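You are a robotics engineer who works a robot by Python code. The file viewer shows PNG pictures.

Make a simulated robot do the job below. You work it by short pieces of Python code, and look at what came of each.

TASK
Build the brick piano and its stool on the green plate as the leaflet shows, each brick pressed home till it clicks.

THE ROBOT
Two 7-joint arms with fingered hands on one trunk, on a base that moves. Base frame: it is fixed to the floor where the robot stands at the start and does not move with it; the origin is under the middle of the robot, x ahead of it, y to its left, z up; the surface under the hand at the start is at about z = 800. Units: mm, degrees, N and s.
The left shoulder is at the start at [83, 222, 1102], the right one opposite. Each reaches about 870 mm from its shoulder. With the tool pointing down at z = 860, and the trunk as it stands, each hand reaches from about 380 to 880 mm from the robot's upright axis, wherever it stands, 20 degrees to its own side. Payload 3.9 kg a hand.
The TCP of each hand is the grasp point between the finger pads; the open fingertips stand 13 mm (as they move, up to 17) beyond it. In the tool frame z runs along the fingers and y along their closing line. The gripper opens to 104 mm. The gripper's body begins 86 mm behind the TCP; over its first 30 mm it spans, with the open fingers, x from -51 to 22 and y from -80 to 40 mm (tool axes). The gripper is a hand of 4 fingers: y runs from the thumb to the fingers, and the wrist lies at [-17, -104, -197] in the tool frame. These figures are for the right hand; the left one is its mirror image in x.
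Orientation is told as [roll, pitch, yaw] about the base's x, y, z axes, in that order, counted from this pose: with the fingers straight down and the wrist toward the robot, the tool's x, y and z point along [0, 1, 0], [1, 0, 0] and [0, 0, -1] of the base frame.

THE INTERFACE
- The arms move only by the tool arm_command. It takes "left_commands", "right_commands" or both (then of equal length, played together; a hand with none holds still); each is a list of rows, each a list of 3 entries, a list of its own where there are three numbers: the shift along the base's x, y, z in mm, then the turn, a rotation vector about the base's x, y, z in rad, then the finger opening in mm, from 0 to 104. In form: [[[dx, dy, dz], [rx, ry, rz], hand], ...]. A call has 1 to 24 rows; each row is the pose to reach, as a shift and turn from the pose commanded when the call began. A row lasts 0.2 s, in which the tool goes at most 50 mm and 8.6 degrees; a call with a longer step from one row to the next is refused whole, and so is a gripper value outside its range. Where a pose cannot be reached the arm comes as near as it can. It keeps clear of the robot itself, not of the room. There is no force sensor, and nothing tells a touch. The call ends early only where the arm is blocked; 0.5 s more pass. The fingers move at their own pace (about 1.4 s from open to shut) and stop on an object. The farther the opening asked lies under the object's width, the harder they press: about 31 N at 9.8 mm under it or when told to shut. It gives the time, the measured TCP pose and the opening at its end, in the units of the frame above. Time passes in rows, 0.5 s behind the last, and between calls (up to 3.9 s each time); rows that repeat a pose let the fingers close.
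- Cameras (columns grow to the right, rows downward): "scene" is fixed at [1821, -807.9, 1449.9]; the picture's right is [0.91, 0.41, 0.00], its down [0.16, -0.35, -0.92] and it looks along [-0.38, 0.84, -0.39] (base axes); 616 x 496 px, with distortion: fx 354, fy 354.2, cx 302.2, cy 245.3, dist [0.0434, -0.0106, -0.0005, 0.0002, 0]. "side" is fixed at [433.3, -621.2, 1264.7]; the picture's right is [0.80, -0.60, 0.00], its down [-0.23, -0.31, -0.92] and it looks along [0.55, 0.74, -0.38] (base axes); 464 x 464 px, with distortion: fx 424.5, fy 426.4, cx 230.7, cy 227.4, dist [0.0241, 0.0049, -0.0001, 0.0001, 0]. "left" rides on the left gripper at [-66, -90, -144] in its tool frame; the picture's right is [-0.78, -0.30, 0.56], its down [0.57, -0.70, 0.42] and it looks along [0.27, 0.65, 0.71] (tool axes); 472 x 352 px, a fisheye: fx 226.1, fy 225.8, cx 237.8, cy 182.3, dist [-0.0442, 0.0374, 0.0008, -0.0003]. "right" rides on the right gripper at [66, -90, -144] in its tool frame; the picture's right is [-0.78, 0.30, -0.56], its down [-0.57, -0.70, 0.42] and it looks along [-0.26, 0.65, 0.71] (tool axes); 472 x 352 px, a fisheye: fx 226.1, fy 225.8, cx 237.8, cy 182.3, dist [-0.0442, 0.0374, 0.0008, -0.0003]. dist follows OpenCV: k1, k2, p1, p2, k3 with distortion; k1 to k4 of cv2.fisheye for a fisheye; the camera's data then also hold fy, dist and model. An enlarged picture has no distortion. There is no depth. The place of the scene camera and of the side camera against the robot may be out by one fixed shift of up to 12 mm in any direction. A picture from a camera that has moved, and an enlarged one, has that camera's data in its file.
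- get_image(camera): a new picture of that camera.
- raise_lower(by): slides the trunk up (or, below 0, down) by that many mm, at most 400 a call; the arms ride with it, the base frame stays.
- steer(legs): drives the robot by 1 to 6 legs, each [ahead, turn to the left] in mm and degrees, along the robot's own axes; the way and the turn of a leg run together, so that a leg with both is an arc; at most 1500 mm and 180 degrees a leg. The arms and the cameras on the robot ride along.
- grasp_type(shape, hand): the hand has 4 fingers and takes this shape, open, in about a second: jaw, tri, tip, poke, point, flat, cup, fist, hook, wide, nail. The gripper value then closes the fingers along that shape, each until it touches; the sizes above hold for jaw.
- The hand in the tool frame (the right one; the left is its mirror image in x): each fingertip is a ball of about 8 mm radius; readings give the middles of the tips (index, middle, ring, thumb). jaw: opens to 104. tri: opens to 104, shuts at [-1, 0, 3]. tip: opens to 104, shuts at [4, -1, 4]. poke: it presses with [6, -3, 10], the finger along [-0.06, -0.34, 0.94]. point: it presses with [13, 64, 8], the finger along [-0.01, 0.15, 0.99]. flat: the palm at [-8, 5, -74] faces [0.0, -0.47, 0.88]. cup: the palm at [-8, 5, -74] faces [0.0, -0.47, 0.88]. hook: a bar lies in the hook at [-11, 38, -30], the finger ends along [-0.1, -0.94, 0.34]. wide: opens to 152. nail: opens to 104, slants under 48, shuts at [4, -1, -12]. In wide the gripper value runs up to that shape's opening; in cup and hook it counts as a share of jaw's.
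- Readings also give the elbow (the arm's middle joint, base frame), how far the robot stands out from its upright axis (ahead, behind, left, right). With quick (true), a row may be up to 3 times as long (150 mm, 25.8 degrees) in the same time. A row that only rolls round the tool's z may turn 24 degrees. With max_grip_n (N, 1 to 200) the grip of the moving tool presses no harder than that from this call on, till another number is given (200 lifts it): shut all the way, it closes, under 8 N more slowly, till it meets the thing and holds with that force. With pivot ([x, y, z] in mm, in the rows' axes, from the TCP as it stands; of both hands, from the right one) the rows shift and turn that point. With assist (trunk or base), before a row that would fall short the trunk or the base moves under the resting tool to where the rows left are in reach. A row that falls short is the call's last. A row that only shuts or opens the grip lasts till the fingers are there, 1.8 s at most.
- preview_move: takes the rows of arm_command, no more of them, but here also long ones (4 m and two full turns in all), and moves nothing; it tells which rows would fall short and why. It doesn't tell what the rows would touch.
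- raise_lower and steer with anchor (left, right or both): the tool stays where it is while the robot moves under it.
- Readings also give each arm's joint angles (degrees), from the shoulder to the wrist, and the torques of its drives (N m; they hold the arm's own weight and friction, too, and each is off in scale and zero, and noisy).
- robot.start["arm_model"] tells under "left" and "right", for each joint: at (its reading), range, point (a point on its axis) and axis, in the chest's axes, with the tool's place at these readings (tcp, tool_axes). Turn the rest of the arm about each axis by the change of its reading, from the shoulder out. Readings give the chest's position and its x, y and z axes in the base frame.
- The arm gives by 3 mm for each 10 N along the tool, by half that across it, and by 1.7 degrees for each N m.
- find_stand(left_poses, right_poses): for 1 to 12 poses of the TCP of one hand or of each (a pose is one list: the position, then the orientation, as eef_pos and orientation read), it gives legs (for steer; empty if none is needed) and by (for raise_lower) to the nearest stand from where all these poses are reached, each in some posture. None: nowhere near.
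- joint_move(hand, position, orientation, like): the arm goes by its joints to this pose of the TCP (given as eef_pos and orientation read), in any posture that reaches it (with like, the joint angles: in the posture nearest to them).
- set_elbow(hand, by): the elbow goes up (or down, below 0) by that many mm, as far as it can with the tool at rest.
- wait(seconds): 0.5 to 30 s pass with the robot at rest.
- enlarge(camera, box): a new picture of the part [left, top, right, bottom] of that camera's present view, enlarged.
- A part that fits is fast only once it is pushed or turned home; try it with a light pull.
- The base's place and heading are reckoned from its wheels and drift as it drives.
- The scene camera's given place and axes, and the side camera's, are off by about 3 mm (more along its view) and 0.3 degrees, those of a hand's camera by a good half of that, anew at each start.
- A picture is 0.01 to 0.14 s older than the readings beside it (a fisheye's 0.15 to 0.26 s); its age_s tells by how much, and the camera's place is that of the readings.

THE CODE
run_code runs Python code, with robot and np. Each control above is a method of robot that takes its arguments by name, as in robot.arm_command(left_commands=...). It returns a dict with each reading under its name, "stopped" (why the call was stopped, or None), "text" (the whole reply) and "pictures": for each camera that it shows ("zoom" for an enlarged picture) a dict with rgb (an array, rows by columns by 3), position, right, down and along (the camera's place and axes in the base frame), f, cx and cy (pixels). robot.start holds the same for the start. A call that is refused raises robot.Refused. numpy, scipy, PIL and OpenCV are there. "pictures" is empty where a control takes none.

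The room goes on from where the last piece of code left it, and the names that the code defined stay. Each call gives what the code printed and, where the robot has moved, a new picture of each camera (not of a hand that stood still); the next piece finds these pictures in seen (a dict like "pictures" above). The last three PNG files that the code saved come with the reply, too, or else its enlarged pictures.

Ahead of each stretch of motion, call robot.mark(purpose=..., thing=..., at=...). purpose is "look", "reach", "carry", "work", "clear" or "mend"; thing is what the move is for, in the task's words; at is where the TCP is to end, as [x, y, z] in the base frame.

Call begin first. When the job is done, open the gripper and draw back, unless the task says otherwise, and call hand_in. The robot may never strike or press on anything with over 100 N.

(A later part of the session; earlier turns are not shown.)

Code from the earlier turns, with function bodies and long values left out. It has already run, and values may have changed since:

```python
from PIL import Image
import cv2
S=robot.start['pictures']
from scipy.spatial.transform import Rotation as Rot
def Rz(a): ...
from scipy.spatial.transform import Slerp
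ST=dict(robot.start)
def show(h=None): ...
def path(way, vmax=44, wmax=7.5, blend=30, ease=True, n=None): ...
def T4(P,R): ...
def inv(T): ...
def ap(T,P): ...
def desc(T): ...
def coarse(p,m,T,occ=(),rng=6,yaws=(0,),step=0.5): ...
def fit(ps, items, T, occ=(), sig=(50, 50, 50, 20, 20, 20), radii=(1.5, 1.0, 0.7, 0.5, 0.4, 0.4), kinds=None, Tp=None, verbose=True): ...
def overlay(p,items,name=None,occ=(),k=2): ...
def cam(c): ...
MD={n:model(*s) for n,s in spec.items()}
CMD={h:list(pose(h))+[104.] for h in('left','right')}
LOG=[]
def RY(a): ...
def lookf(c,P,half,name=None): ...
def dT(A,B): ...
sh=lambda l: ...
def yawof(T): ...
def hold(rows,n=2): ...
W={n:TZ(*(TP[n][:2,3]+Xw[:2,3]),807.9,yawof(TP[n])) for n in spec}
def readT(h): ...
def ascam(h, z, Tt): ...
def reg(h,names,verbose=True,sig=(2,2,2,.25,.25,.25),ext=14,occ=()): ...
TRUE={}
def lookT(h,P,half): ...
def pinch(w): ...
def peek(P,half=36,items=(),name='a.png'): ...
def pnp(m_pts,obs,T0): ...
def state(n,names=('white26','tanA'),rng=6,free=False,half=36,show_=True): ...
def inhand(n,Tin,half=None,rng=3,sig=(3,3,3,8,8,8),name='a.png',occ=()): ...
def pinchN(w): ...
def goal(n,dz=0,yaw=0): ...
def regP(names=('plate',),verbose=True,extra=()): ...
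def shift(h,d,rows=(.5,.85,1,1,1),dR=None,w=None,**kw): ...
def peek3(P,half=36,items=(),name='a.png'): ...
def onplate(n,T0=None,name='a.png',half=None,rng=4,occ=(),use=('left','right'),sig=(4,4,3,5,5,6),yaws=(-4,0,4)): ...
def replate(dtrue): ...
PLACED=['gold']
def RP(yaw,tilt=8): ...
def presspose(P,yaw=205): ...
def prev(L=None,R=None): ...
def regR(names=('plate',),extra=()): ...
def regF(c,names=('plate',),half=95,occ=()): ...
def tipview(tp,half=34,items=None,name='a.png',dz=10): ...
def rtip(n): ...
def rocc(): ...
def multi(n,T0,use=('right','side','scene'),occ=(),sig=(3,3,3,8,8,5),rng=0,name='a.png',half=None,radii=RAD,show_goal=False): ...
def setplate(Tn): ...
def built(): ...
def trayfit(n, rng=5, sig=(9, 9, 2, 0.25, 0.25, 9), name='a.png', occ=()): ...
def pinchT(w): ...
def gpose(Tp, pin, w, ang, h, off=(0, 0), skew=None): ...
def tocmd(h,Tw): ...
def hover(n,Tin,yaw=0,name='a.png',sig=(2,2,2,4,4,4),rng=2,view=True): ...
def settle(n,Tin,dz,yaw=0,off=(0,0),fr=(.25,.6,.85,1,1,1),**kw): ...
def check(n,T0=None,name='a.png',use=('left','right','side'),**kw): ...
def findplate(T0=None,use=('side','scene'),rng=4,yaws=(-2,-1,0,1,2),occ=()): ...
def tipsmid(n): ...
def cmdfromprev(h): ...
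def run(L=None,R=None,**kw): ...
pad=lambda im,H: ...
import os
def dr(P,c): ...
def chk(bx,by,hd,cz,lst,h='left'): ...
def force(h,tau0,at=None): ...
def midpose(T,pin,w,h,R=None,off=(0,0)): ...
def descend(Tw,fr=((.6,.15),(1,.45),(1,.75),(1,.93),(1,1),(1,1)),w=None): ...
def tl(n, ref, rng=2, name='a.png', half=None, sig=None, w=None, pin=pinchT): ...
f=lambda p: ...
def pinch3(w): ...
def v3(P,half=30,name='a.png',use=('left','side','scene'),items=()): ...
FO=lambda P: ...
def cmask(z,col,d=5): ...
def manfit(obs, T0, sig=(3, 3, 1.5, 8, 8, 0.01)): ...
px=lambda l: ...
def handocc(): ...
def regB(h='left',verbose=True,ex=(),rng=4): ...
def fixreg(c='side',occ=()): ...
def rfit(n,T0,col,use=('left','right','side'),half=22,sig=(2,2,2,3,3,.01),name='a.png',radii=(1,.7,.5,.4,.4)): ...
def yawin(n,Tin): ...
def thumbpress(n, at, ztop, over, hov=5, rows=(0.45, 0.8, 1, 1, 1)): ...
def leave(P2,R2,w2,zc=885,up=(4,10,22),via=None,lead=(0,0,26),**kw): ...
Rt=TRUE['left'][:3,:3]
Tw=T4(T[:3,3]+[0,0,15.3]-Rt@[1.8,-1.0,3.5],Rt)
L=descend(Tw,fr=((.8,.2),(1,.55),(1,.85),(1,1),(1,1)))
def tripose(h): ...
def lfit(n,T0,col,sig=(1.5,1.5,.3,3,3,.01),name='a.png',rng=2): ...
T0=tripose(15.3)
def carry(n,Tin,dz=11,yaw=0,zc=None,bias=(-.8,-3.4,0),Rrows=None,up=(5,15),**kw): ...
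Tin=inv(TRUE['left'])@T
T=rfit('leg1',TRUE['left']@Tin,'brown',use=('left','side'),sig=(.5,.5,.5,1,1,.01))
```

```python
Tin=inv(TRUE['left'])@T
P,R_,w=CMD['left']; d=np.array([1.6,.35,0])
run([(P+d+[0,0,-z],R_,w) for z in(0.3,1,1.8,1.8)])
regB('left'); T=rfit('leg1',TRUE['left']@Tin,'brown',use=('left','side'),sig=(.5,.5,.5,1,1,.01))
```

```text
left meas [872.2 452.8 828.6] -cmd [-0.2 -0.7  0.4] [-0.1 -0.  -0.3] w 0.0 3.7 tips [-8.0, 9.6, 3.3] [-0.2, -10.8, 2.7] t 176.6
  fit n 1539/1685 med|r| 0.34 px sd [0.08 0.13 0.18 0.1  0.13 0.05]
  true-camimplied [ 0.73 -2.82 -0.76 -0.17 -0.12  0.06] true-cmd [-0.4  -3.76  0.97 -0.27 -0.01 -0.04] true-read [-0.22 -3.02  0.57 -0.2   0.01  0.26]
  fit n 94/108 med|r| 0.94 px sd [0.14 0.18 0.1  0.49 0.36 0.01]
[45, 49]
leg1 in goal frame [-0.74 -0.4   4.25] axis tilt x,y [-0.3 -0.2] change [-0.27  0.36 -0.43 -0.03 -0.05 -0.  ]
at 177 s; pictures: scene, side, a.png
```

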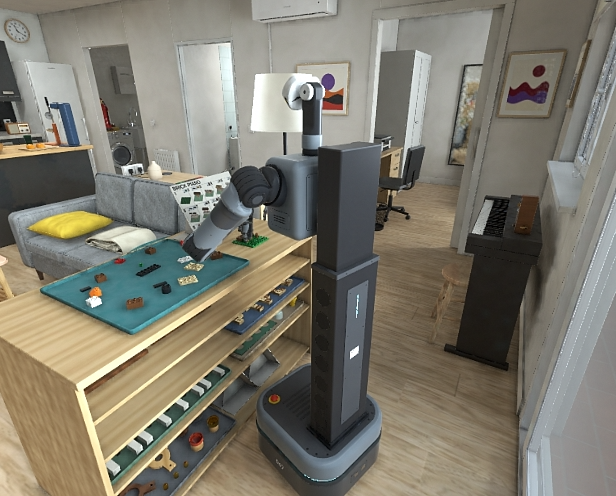

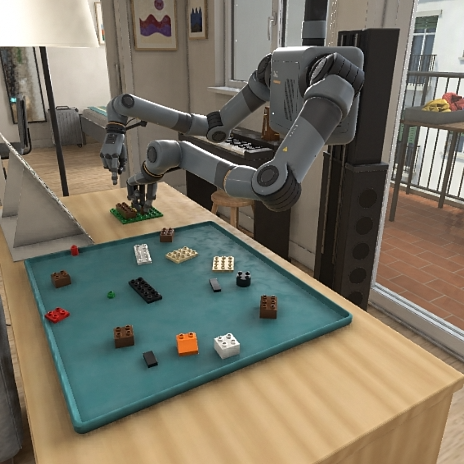

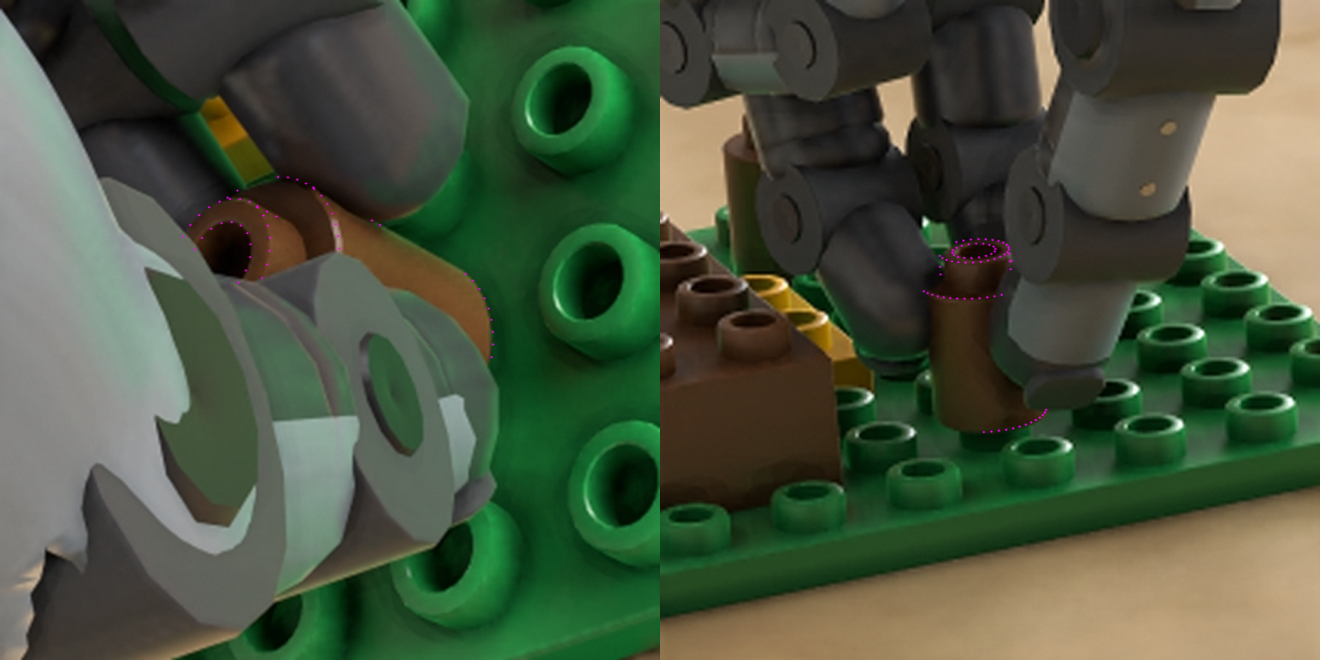

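```python
robot.mark(purpose='work',thing='second brown round leg brick',at=goal('leg1',18)[:3,3].round().tolist())
Tin=inv(TRUE['left'])@T; tau0=np.array(ST['left_joint torques'])
P,R_,w=CMD['left']; d=np.array([.75,.55,0])
run([(P+d+[0,0,-z],R_,w) for z in(0,1,2.5,4,5.2,5.2)],max_grip_n=8); print(ST['left_fingertips'],force('left',tau0))
regB('left'); T=rfit('leg1',TRUE['left']@Tin,'brown',use=('left','side'),sig=(1,1,2,2,2,.01),radii=(1.5,1,.7,.5,.4,.4))
```

```text
left meas [872.6 454.  825.8] -cmd [-0.5 -0.1  2.8] [-0.1 -0.  -0.2] w 0.0 3.3 tips [-8.0, 9.6, 3.3] [-1.1, -9.7, 3.4] t 178.0
[[-8.0, 9.6, 3.3], [10.5, 8.5, 4.4], [30.8, -4.6, -64.4], [-1.1, -9.7, 3.4]] [-1.5 -0.4  2.6]
  fit n 1529/1678 med|r| 0.35 px sd [0.08 0.13 0.17 0.1  0.12 0.05]
  true-camimplied [-1.03 -2.69 -0.43 -0.1  -0.11 -0.05] true-cmd [-1.15 -3.18  2.83 -0.18  0.12 -0.23] true-read [-0.61 -3.09  0.04 -0.1   0.15 -0.03]
  fit n 80/96 med|r| 0.91 px sd [0.16 0.32 0.13 0.88 0.4  0.02]
[38, 42]
leg1 in goal frame [-0.79  0.86  1.28] axis tilt x,y [-1.1  2.9] change [ 0.01  0.09  0.35 -3.18 -0.88 -0.  ]
at 178 s; pictures: scene, left, side, a.png
```

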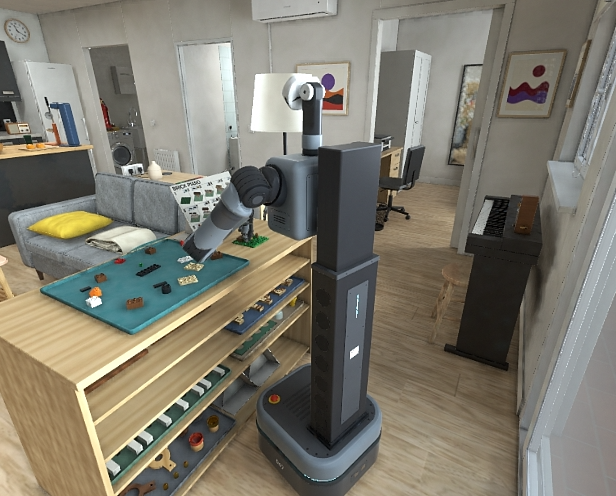

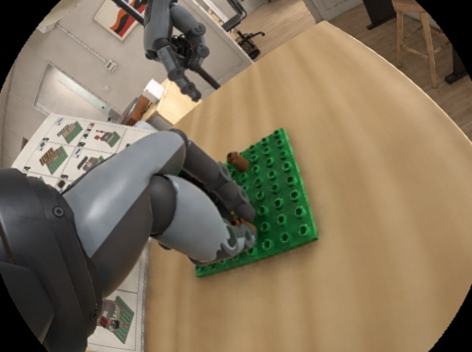

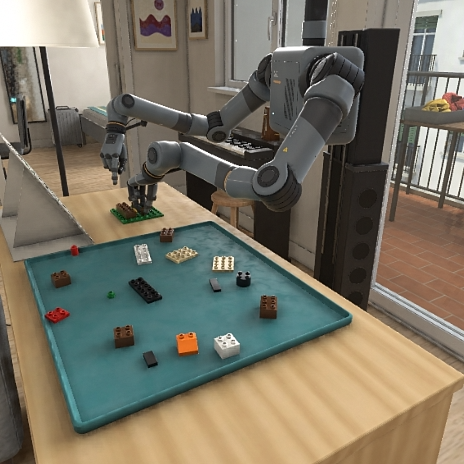

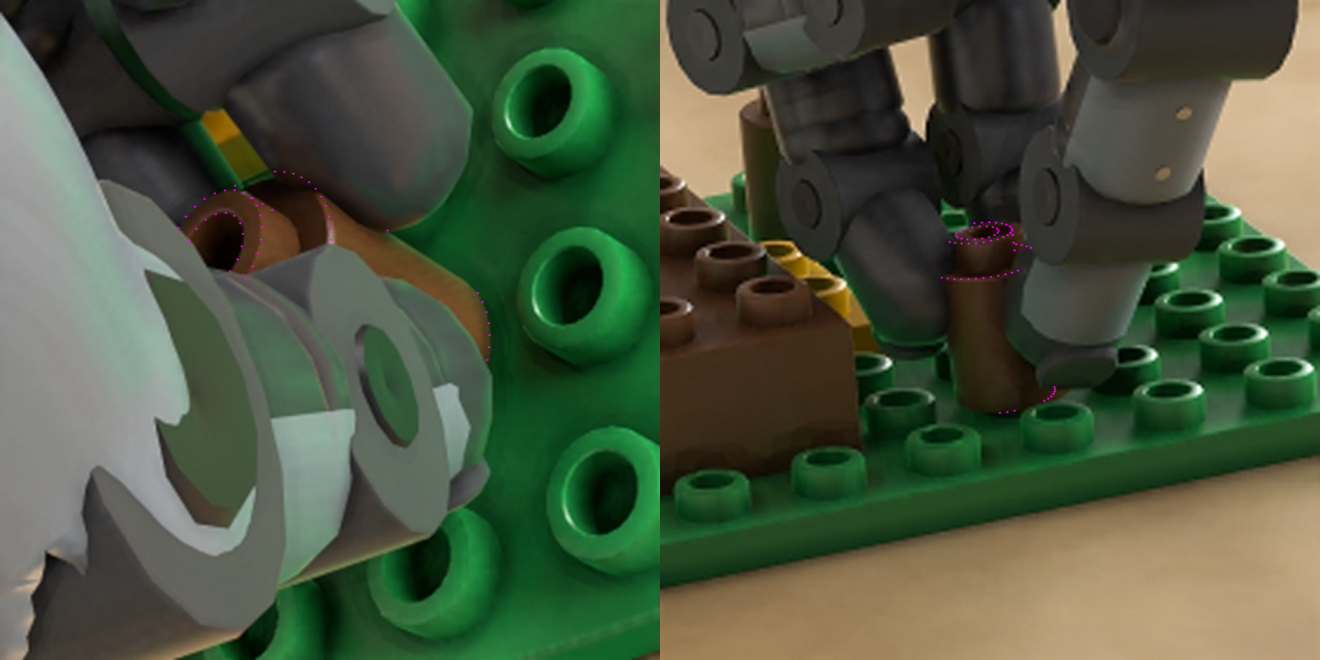

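```python
P,R_,w=CMD['left']; Tt=TRUE['left'].copy(); Tt[2,3]-=2.6
nail=ap(Tt,np.array([.3,-20.7,2.4])+[0,-4,9.3]); d=ap(goal('leg1'),[0,-.5,24.5+5])-nail; print(d)
L=[(P+[0,0,2.2],R_,0),(P+[0,0,3],R_,14),(P+[0,0,4],R_,22),(P+[0,0,8],R_,24),(P+[0,0,17],R_,24),(P+d*[.25,.25,0]+[0,0,d[2]+3],R_,24),(P+d*[.75,.75,0]+[0,0,d[2]+3],R_,24),(P+d,R_,24)]
assert prev(L); run(hold(L,2))
for c in('side','scene'): S[c]=cam(c)
zs=findplate(rng=2,yaws=(-1,0,1),occ=[(MD['leg1'],goal('leg1')),(handocc(),readT('left'))])
T=check('leg1',goal('leg1',1),use=('left','right','side'),sig=(2,2,2,4,4,.01),half=24)
```

```text
[-6.73729086 23.36666486 26.97137183]
every row is in reach
left meas [865.7 478.5 849.4] -cmd [-0.7  1.  -0.6] [-0.1 -0.  -0.2] w 24 23.9 tips [-9.0, 20.3, 3.9] [0.5, -20.2, 3.3] t 180.8
  fit n 5573/5822 med|r| 0.56 px sd [0.03 0.04 0.01 0.01 0.01 0.04]
plate [862.89 491.76 800.34   0.01  -0.01  -0.56] moved [ 1.24  0.04  0.01  0.   -0.    0.25]
  fit n 1914/2021 med|r| 0.31 px sd [0.07 0.07 0.12 0.09 0.12 0.05]
  true-camimplied [-1.2  -3.58 -2.11  0.   -0.2   0.19] true-cmd [-1.19 -3.09 -1.04 -0.11 -0.14 -0.07] true-read [-0.49 -4.13 -0.47 -0.04 -0.12  0.13]
  fit n 299/339 med|r| 0.80 px sd [0.06 0.06 0.05 0.22 0.22 0.01]
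leg1 in goal frame [-0.13  0.01  1.22 -2.51 -1.77  0.04]
  tips in goal frame [[-1.4, 44.7, 39.8], [-1.9, 3.2, 37.0]]
at 181 s; pictures: scene, left, side, a.png
```

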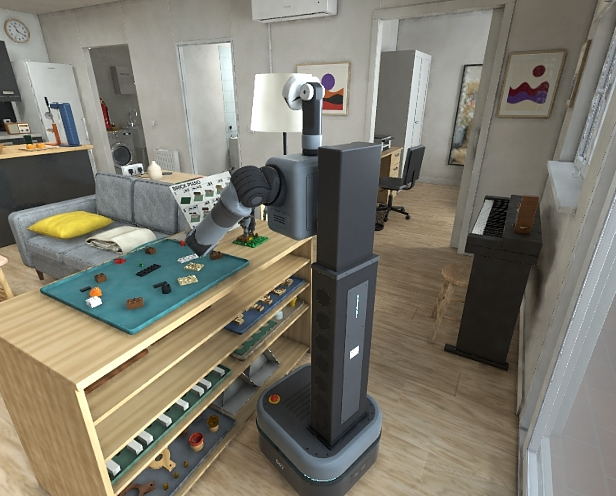

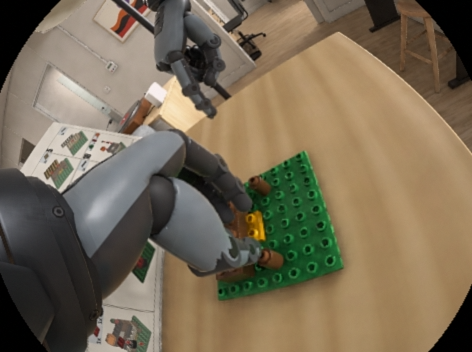

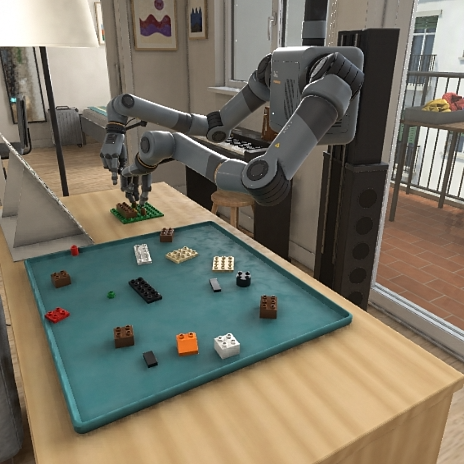

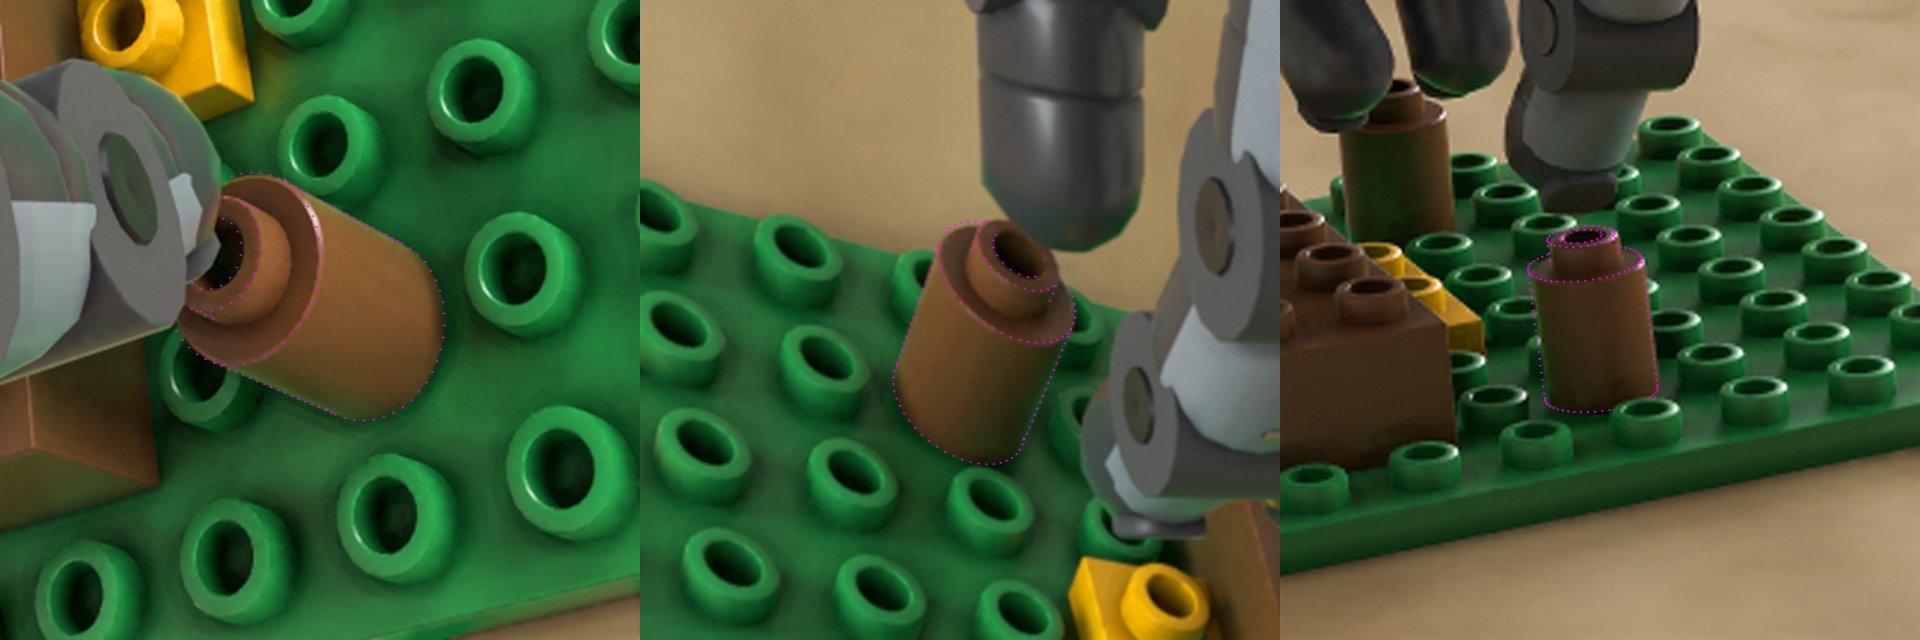

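```python
tau0=np.array(ST['left_joint torques']); P,R_,w=CMD['left']; d=np.array([1.2,-.3,0])
run([(P+d+[0,0,-z],R_,w) for z in(1.5,4,7,9.5,10.5,10.5,10.5)]); print(force('left',tau0))
T=check('leg1',goal('leg1'),use=('left','right','side'),sig=(2,2,2,4,4,.01),half=24)
```

```text
left meas [869.8 477.5 844.4] -cmd [2.2 0.3 4.9] [-0.1  0.1 -0.2] w 24 24.5 tips [-9.0, 20.3, 3.9] [0.5, -20.2, 3.3] t 182.3
[ 3.6 -6.7 12.5]
  fit n 1840/1952 med|r| 0.31 px sd [0.07 0.07 0.11 0.09 0.12 0.05]
  true-camimplied [-0.3  -2.13 -2.31  0.08 -0.16  0.07] true-cmd [ 0.46 -3.15  4.9  -0.1  -0.01 -0.09] true-read [-1.75 -3.5  -0.03 -0.01 -0.08  0.1 ]
  fit n 234/263 med|r| 0.74 px sd [0.06 0.06 0.06 0.27 0.24 0.01]
leg1 in goal frame [-0.15 -0.11  0.59 -2.55  1.5  -0.03]
  tips in goal frame [[1.5, 44.3, 35.2], [1.0, 2.8, 32.4]]
at 183 s; pictures: scene, left, side, a.png
```

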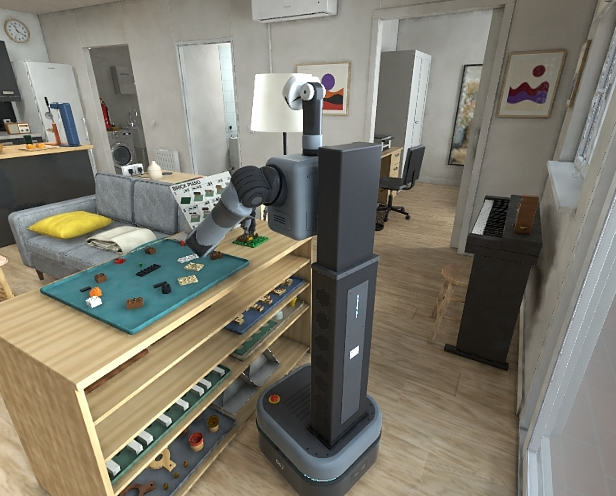

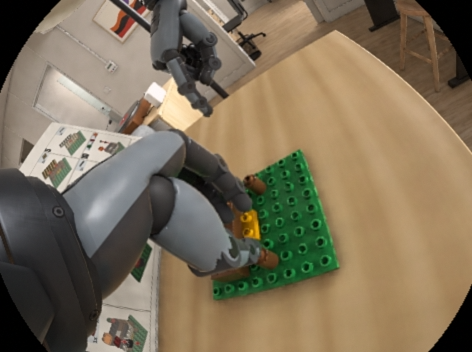

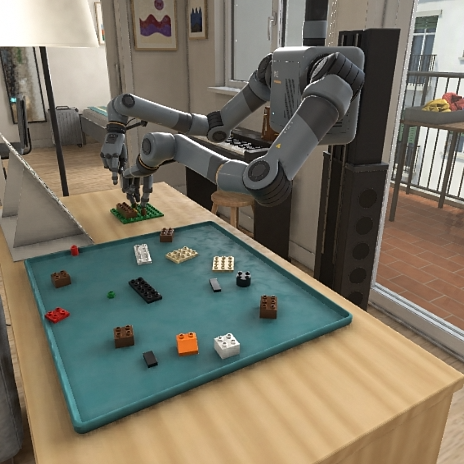

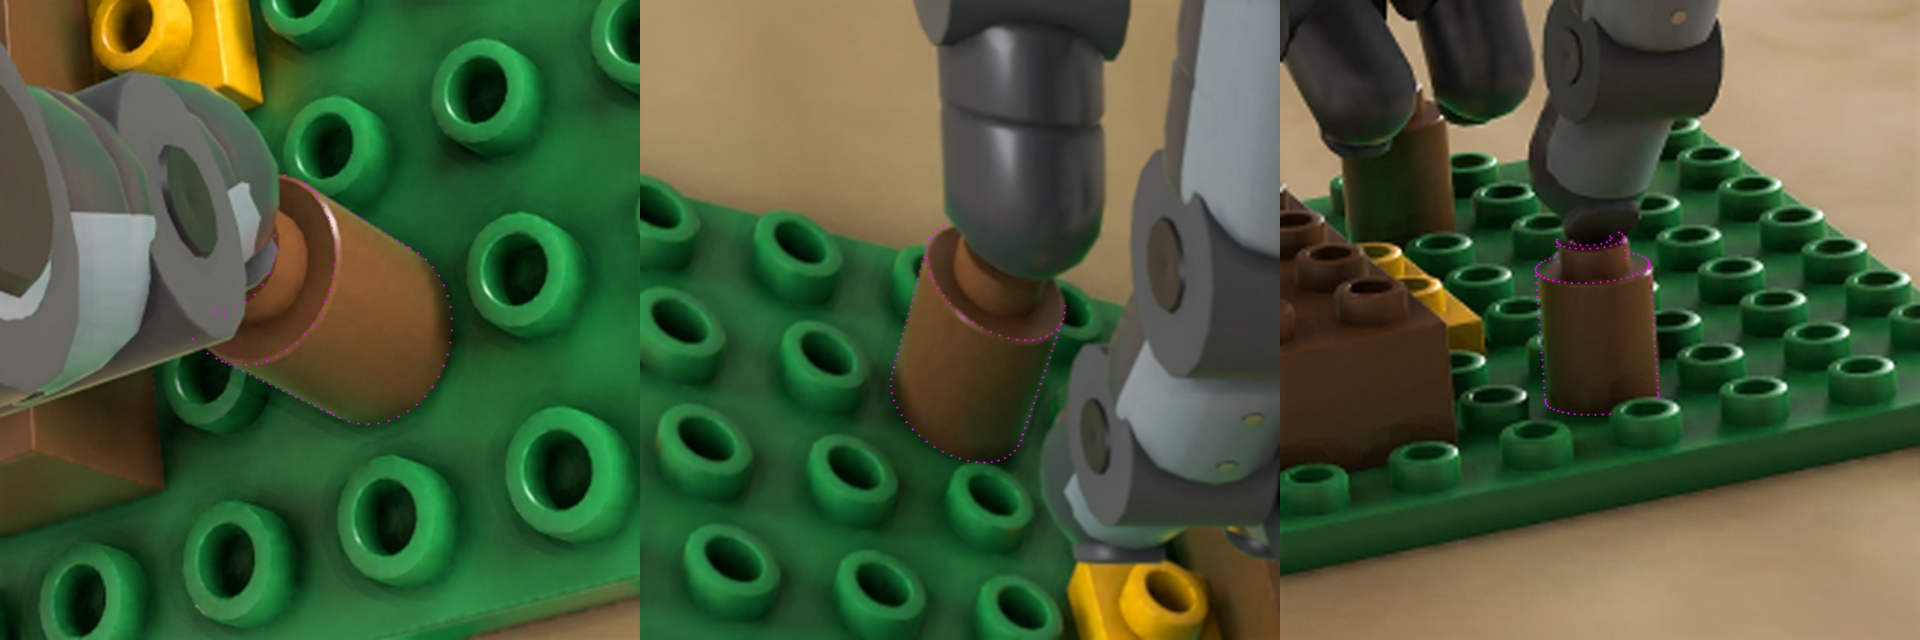

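```python
P,R_,w=CMD['left']
run([(P+np.array([-.9,-1.9,-1.2])*f,R_,w) for f in(.6,1,1,1)]); print(force('left',tau0))
T=check('leg1',goal('leg1'),use=('left','right','side'),sig=(2,2,2,4,4,.01),half=24)
```

```text
left meas [867.8 476.2 844.9] -cmd [1.1 0.9 6.6] [-0.2  0.  -0.3] w 24 24.4 tips [-9.0, 20.3, 3.9] [0.5, -20.2, 3.3] t 183.4
[ 1.7 -2.4 10.9]
  fit n 1849/1961 med|r| 0.31 px sd [0.07 0.07 0.12 0.09 0.12 0.05]
  true-camimplied [ 0.17 -2.33 -0.84  0.06 -0.16  0.01] true-cmd [ 0.52 -2.21  5.97 -0.16 -0.02 -0.11] true-read [-0.59 -3.16 -0.65  0.03 -0.07  0.18]
  fit n 237/268 med|r| 0.78 px sd [0.07 0.06 0.07 0.26 0.24 0.01]
leg1 in goal frame [-0.16 -0.02  0.2  -0.03 -0.4   0.  ]
  tips in goal frame [[0.6, 43.4, 35.1], [0.1, 1.9, 32.3]]
at 183 s; pictures: scene, side, a.png
```

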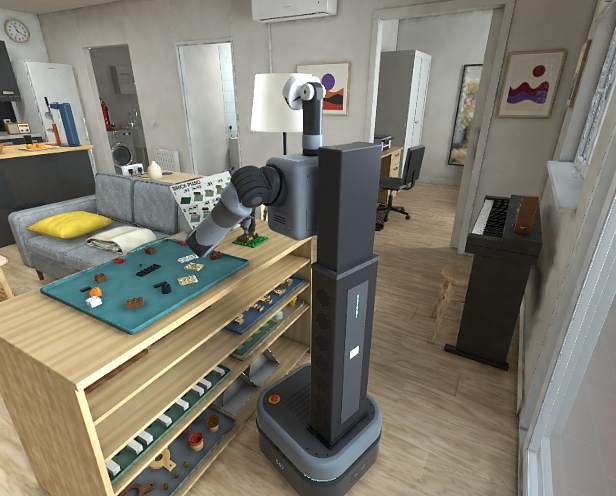

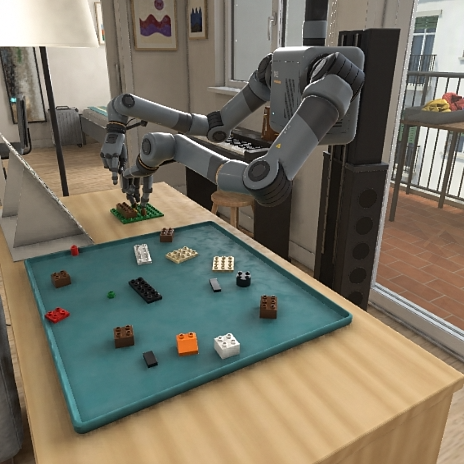

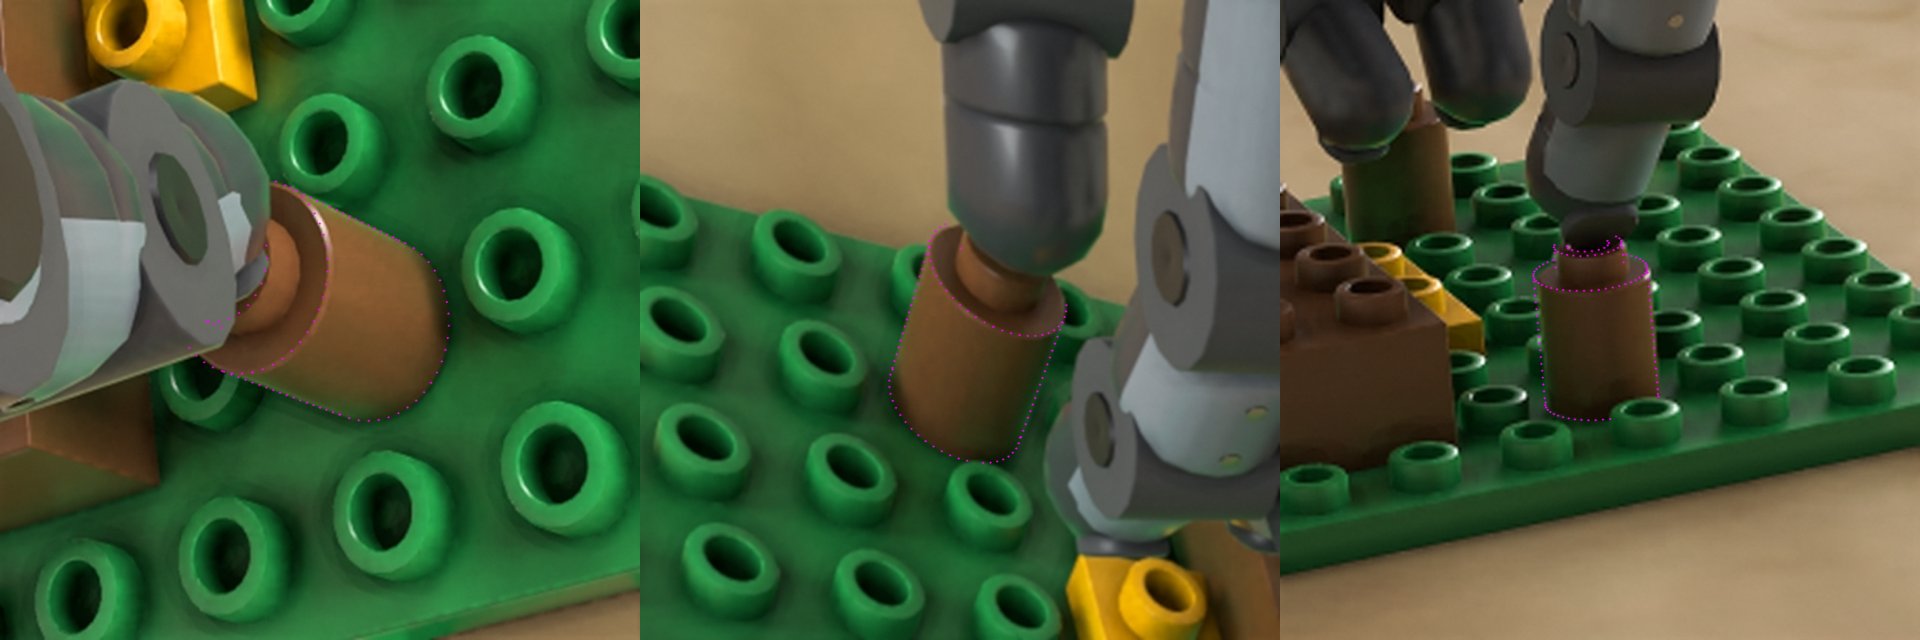

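```python
PLACED.append('leg1'); W['leg1']=goal('leg1')
for l in LOG:
    if l[0]=='left' and (l[6]['left_shape']=='nail' or l[3]>26): print(round(l[3],1),l[6]['left_shape'],l[6]['left_width'],l[6]['left_fingertips'],l[6]['time'],l[1].round(1),l[4])
tp=np.array([[-8.0,9.6,3.3],[11.5,8.8,4.6],[-0.2,-10.8,2.7]]); q=ap(inv(Tin),tp); print(q.round(1),np.hypot(q[:,0],q[:,1]).round(1))
print(sorted(os.listdir('pics'))[:20],len(os.listdir('pics')))
```

```text
32.0 tip 31.9 [[-8.8, 19.8, 3.3], [11.1, -3.8, -45.4], [30.1, -7.0, -54.5], [0.1, -26.0, 2.9]] 38.9 [764. 102. 845.] [762.4 102.7 845.9]
32.0 tip 33.2 [[-8.9, 23.0, 3.6], [11.1, -3.8, -45.4], [30.1, -7.0, -54.5], [0.4, -25.2, 2.5]] 41.1 [767.6  95.2 819.1] [767.2  94.5 820.7]
28 tip 28.2 [[-9.3, 21.1, 4.3], [11.0, -3.1, -46.0], [30.6, -6.2, -54.0], [0.2, -21.7, 2.9]] 45.0 [767.6  95.2 827.1] [768.2  93.9 826.4]
28 tip 28.9 [[-9.3, 21.1, 4.3], [11.0, -3.1, -46.0], [30.6, -6.2, -54.0], [-0.4, -22.3, 3.5]] 47.5 [737.   95.1 816.3] [737.1  94.  821.3]
26 nail 26.8 [[-9.8, 20.1, -13.1], [11.0, -3.7, -46.4], [29.6, -7.3, -54.1], [-0.9, -22.5, -12.7]] 53.4 [719.4 120.6 832. ] [719.7 119.6 830.9]
0 nail 4.6 [[-8.6, 5.0, -13.2], [10.7, -3.4, -53.6], [29.9, -6.7, -61.1], [0.1, -13.9, -13.7]] 56.4 [719.4 120.  803.6] [717.9 119.9 804.8]
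27 nail 27.9 [[-8.8, 20.6, -11.7], [11.1, -3.4, -46.8], [29.2, -6.8, -53.4], [-0.5, -22.4, -12.9]] 59.1 [719.4 120.  807.8] [719.2 119.5 806.5]
10 nail 10.2 [[-7.8, 13.0, -12.5], [11.1, -3.4, -46.8], [29.2, -6.8, -53.4], [-0.3, -13.7, -13.2]] 61.9 [719.5 120.8 809.1] [719.5 120.  808.6]
6.5 nail 9.1 [[-8.0, 10.9, -12.0], [11.7, -3.2, -48.6], [29.8, -7.7, -56.4], [-1.1, -12.4, -13.8]] 62.7 [719.5 120.8 809.1] [719.6 119.8 808.5]
6.5 nail 5.9 [[-7.4, 10.0, -12.1], [11.1, -4.3, -46.5], [29.9, -6.7, -53.7], [-0.4, -12.2, -12.8]] 64.0 [719.5 120.8 834.1] [720.  121.7 834.2]
12.5 nail 13.5 [[-8.0, 11.9, -12.3], [11.4, -3.7, -49.1], [30.4, -7.2, -56.3], [-1.0, -16.1, -13.5]] 66.9 [718.3 122.7 803. ] [719.  121.9 802.9]
12.5 nail 13.5 [[-8.3, 13.4, -11.9], [11.2, -4.0, -46.5], [30.3, -7.4, -54.2], [-0.9, -15.7, -12.9]] 68.0 [718.3 122.7 817. ] [718.5 123.1 817.2]
25 nail 26.5 [[-8.8, 18.7, -12.4], [11.2, -4.0, -46.5], [30.3, -7.4, -54.2], [-0.6, -21.9, -13.2]] 69.5 [718.8 121.7 799.5] [720.2 121.4 802.6]
0 nail 6.3 [[-8.4, 7.1, -13.0], [10.3, -3.0, -52.9], [30.3, -6.2, -59.7], [0.0, -13.3, -14.3]] 71.4 [718.8 121.7 799.5] [717.6 122.7 803. ]
0 nail 2.5 [[-7.6, 6.1, -11.4], [10.3, -3.0, -52.9], [30.4, -6.0, -61.2], [0.1, -14.3, -12.8]] 72.6 [718.8 121.7 821.5] [717.8 120.5 821.2]
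0.0 nail 2.5 [[-7.6, 6.1, -11.4], [10.3, -3.0, -52.9], [30.4, -6.0, -61.2], [0.1, -14.3, -12.8]] 76.8 [831.4 474.6 818.2] [830.9 475.7 817.7]
0.0 nail 2.5 [[-7.6, 6.1, -11.4], [10.3, -3.0, -52.9], [30.4, -6.0, -61.2], [0.1, -14.3, -12.8]] 78.2 [829.1 472.2 807. ] [828.6 472.  807.5]
0.0 nail 2.8 [[-7.6, 6.1, -11.4], [10.3, -3.0, -52.9], [30.4, -6.0, -61.2], [-0.1, -12.8, -13.3]] 79.1 [829.5 473.1 804.2] [829.5 472.4 805.1]
22 nail 20.6 [[-8.9, 15.0, -13.1], [11.2, -3.3, -50.8], [29.8, -5.9, -60.1], [-0.5, -18.2, -14.3]] 82.0 [829.5 473.1 804.2] [829.9 472.8 804.7]
104.0 nail 96.8 [[-11.4, 58.0, 2.9], [10.8, -5.2, -45.6], [30.1, -7.2, -53.9], [-0.4, -60.1, 0.6]] 84.9 [815. 150. 885.] [814.4 150.  885.2]
46.0 tip 46.3 [[-10.1, 30.1, 4.2], [10.7, -2.2, -45.3], [30.1, -7.2, -53.9], [-0.1, -32.2, 2.8]] 94.8 [ 788.7 -139.9  848. ] [ 788. -142.  847.]
[[-13.6  -1.1  15.3]
 [  3.7 -10.3  15.2]
 [  3.4  12.6  14.5]] [13.6 10.9 13.1]
['000_left.json', '000_left.png', '000_right.json', '000_right.png', '000_scene.json', '000_scene.png', '000_side.json', '000_side.png', '001_left.json', '001_left.png', '001_right.json', '001_right.png', '001_scene.json', '001_scene.png', '001_side.json', '001_side.png', '002_zoom.json', '002_zoom.png', '003_zoom.json', '003_zoom.png'] 1834
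at 183 s; pictures: none, as the robot has not moved
```

```python
# the plate picked first goes to the right-hand place
W['tanA'],W['tanB']=W['tanB'],W['tanA']; n='tanA'; print(desc(W[n]))
R2=RY(yawof(W[n])+90); P2=W[n][:3,3]+[0,0,10+20]-R2@[0.4,-0.5,2.6]-[.8,-1.4,-.5]
robot.mark(purpose='reach',thing='tan 3x4 plate',at=(P2-[0,0,20]).round().tolist())
L=hold(leave(P2,R2,56.,zc=872),2); print(len(L)); assert prev(L); run(L,max_grip_n=5); show('left'); print(ST['left_fingertips'])
def self_reg(n,name='a.png',rng=5):
    oc=[(handocc(),readT('left'))]; Tt=reg('left',[n],occ=oc,sig=(6,6,3,.25,.25,2),rng=rng)
    tp=ap(inv(W[n])@Tt,np.array(ST['left_fingertips'])[[0,1,3]]); print('tips in part frame',tp.round(1).tolist())
    if name: overlay(reg.z[0],[(MD[n],W[n])],name,occ=[(handocc(),Tt)])
    return Tt
Tt=self_reg(n)
```

```text
[899.17  41.06 807.9    0.     0.    56.57]
17
every row is in reach
left meas [898.5  44.5 842.1] -cmd [0.3 1.4 1.1] [ 0.2 -0.1  0.1] w 56.0 53.6 tips [-10.6, 35.2, 3.5] [-0.3, -36.3, 3.4] t 186.9
left [898.5, 44.5, 842.1] [-0.2, 0.0, 146.7] w 53.6 q [-38.6, 60.8, 0.6, 139.4, 34.6, -47.6, 22.4] elb [1256.0, -232.4, 1085.9]
t 186.9 base [1363.2, 226.1, 160.8] chest [1363.7, 224.0, 1197.9] out [670.0, 235.0, 546.0, 440.0]
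[[-10.6, 35.2, 3.5], [11.6, 36.0, 4.0], [29.9, -7.7, -54.2], [-0.3, -36.3, 3.4]]
  fit n 409/470 med|r| 0.34 px sd [0.21 0.05 0.33 0.21 0.18 0.12]
  true-camimplied [ 1.41  0.55 -1.29  0.09 -0.12  0.26] true-cmd [ 0.98  1.36  0.47  0.13 -0.25  0.37] true-read [ 0.66 -0.07 -0.63 -0.04 -0.14  0.25]
tips in part frame [[13.2, 37.1, 30.0], [-9.0, 37.8, 29.4], [3.4, -34.4, 30.3]]
at 187 s; pictures: scene, left, side, a.png
```

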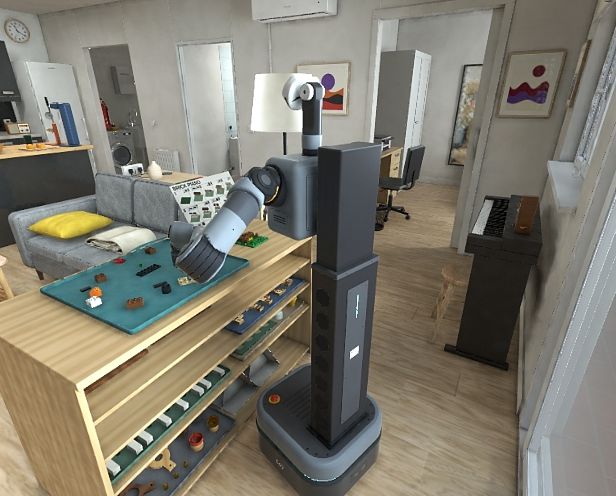

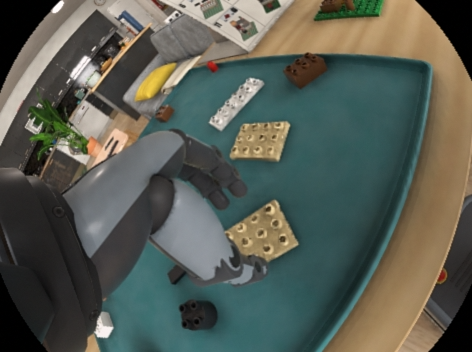

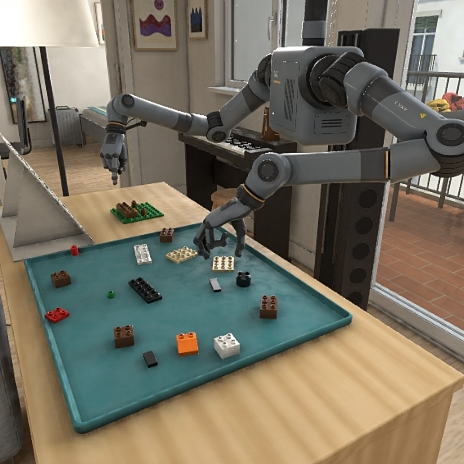

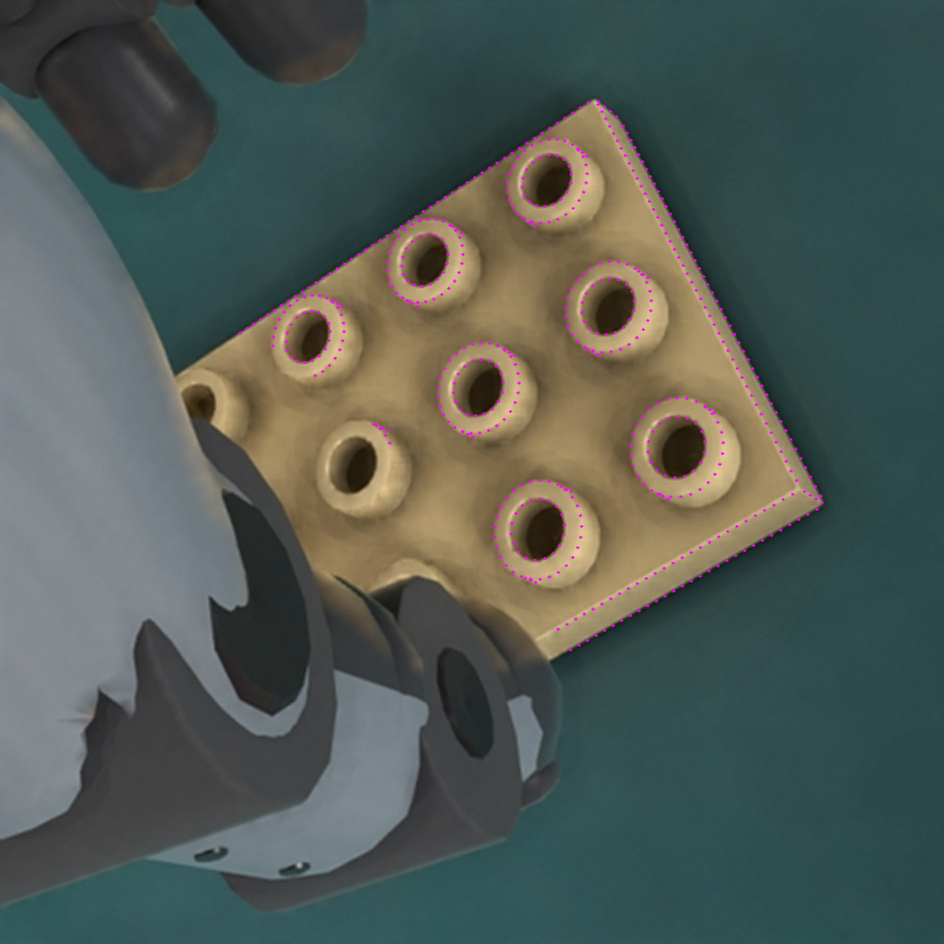

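```python
def partshift(n,d,dyaw=0):
    # true tool pose after a shift given in the part's frame
    Tt=TRUE['left']; return T4(Tt[:3,3]+W[n][:3,:3]@np.array(d,float),Rz(dyaw)@Tt[:3,:3])
L=descend(partshift(n,[-2.7,-1.9,-20.2],-.3),fr=((.8,.25),(1,.6),(1,.88),(1,1),(1,1),(1,1))); run(L)
Tt=self_reg(n,name=None,rng=3)
for c in('side','scene'): S[c]=cam(c)
zs=v3(W[n][:3,3]+[0,0,8],half=48,items=[(MD[n],W[n])])
```

```text
step [  0.1  -3.3 -20.2]
left meas [898.2  39.9 821.9] -cmd [-0.1  0.1  1.1] [ 0.1 -0.2 -0.1] w 56.0 54.0 tips [-10.6, 35.2, 3.5] [-0.3, -36.3, 3.4] t 188.2
  fit n 415/498 med|r| 0.37 px sd [0.21 0.06 0.3  0.2  0.18 0.12]
  true-camimplied [ 0.29  0.13 -0.87  0.05 -0.14  0.17] true-cmd [-0.04  0.08  0.46  0.1  -0.27  0.1 ] true-read [ 0.03 -0.05 -0.64 -0.01 -0.08  0.18]
tips in part frame [[9.2, 35.3, 9.8], [-13.0, 36.1, 9.2], [-1.3, -36.2, 10.1]]
at 188 s; pictures: scene, left, side, a.png
```

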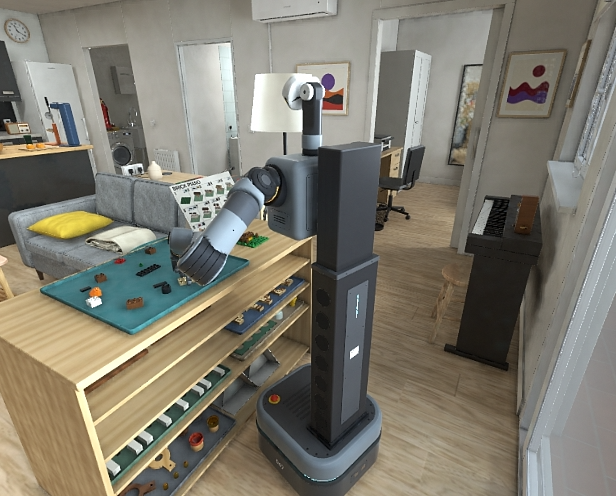

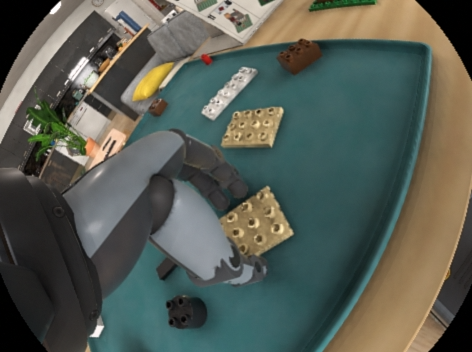

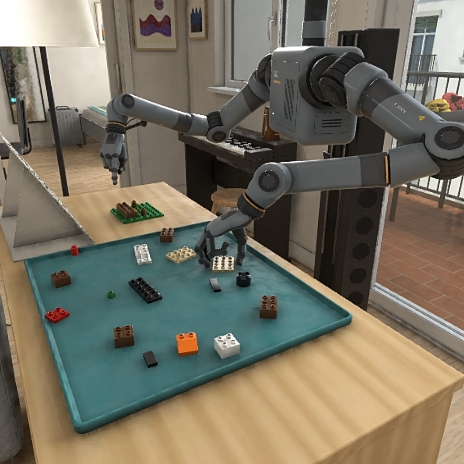

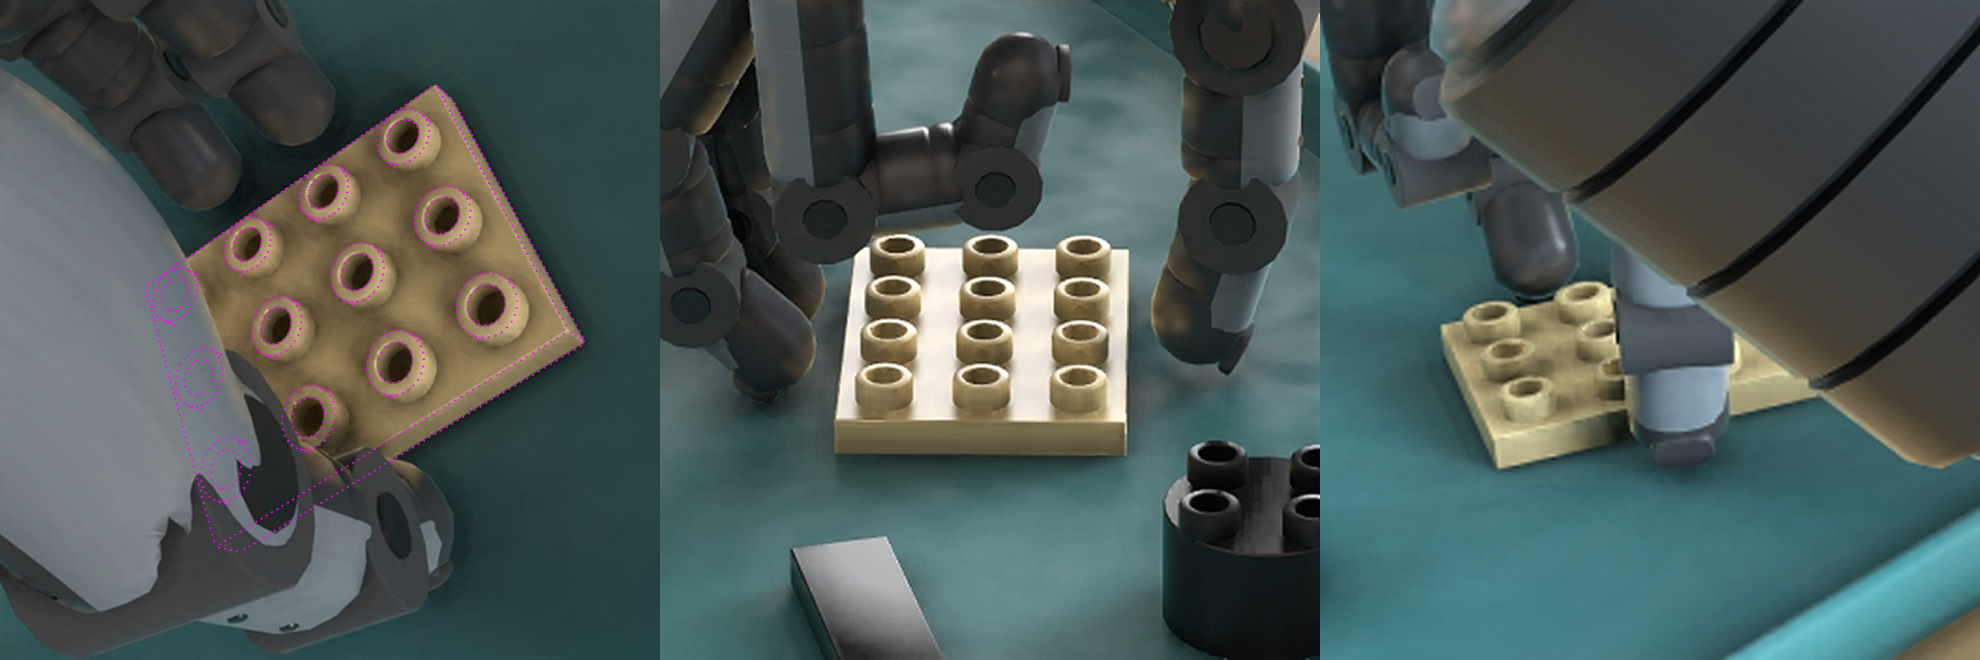

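```python
L=descend(partshift(n,[1.4,0.2,-0.9]),fr=((1,1),),w=0.); run(L*7,max_grip_n=4); print(ST['left_fingertips'])
W0=W[n].copy()
def sview(P,half=40,name='a.png',c='side',gam=.75):
    S[c]=cam(c); z=lookf(c,np.array(P)+FO(P),half); im=(255*(np.asarray(z['rgb'])/255.)**gam).astype(np.uint8); k=1200/im.shape[1]
    Image.fromarray(cv2.resize(im,None,fx=k,fy=k,interpolation=cv2.INTER_CUBIC)).save(name); return z
z=sview(W[n][:3,3]+[0,0,8],42)
oc=[(handocc(),readT('left'))]; reg('left',['tanB'],occ=oc,sig=(6,6,3,.25,.25,.25))
Tin=inhand(n,inv(TRUE['left'])@W[n],name='b.png')
```

```text
step [ 0.6  1.3 -0.9]
left meas [899.2  43.2 822. ] -cmd [0.3 2.2 2.1] [-0.  -0.2 -0.1] w 0.0 31.6 tips [-8.4, 23.0, 4.7] [0.1, -24.2, 3.4] t 190.1
[[-8.4, 23.0, 4.7], [10.9, 24.4, 4.6], [30.5, -7.4, -59.3], [0.1, -24.2, 3.4]]
  fit n 726/766 med|r| 0.31 px sd [0.23 0.13 0.2  0.11 0.11 0.09]
  true-camimplied [ 1.   -1.04 -0.3   0.05 -0.14  0.2 ] true-cmd [ 0.48  0.39  1.33 -0.02 -0.28  0.11] true-read [ 0.16 -1.76 -0.77  0.   -0.06  0.18]
  fit n 301/356 med|r| 0.35 px sd [0.31 0.11 0.48 0.47 0.38 0.17]
tanA [900.16  39.99 807.88   0.01   0.34  57.22] slip in tool axes [ 0.35 -1.41  0.03 -0.01  0.34 -0.65] tips [[9.5, 24.3, 8.6], [0.3, -22.8, 10.1]]
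at 190 s; pictures: scene, left, side, a.png, b.png
```

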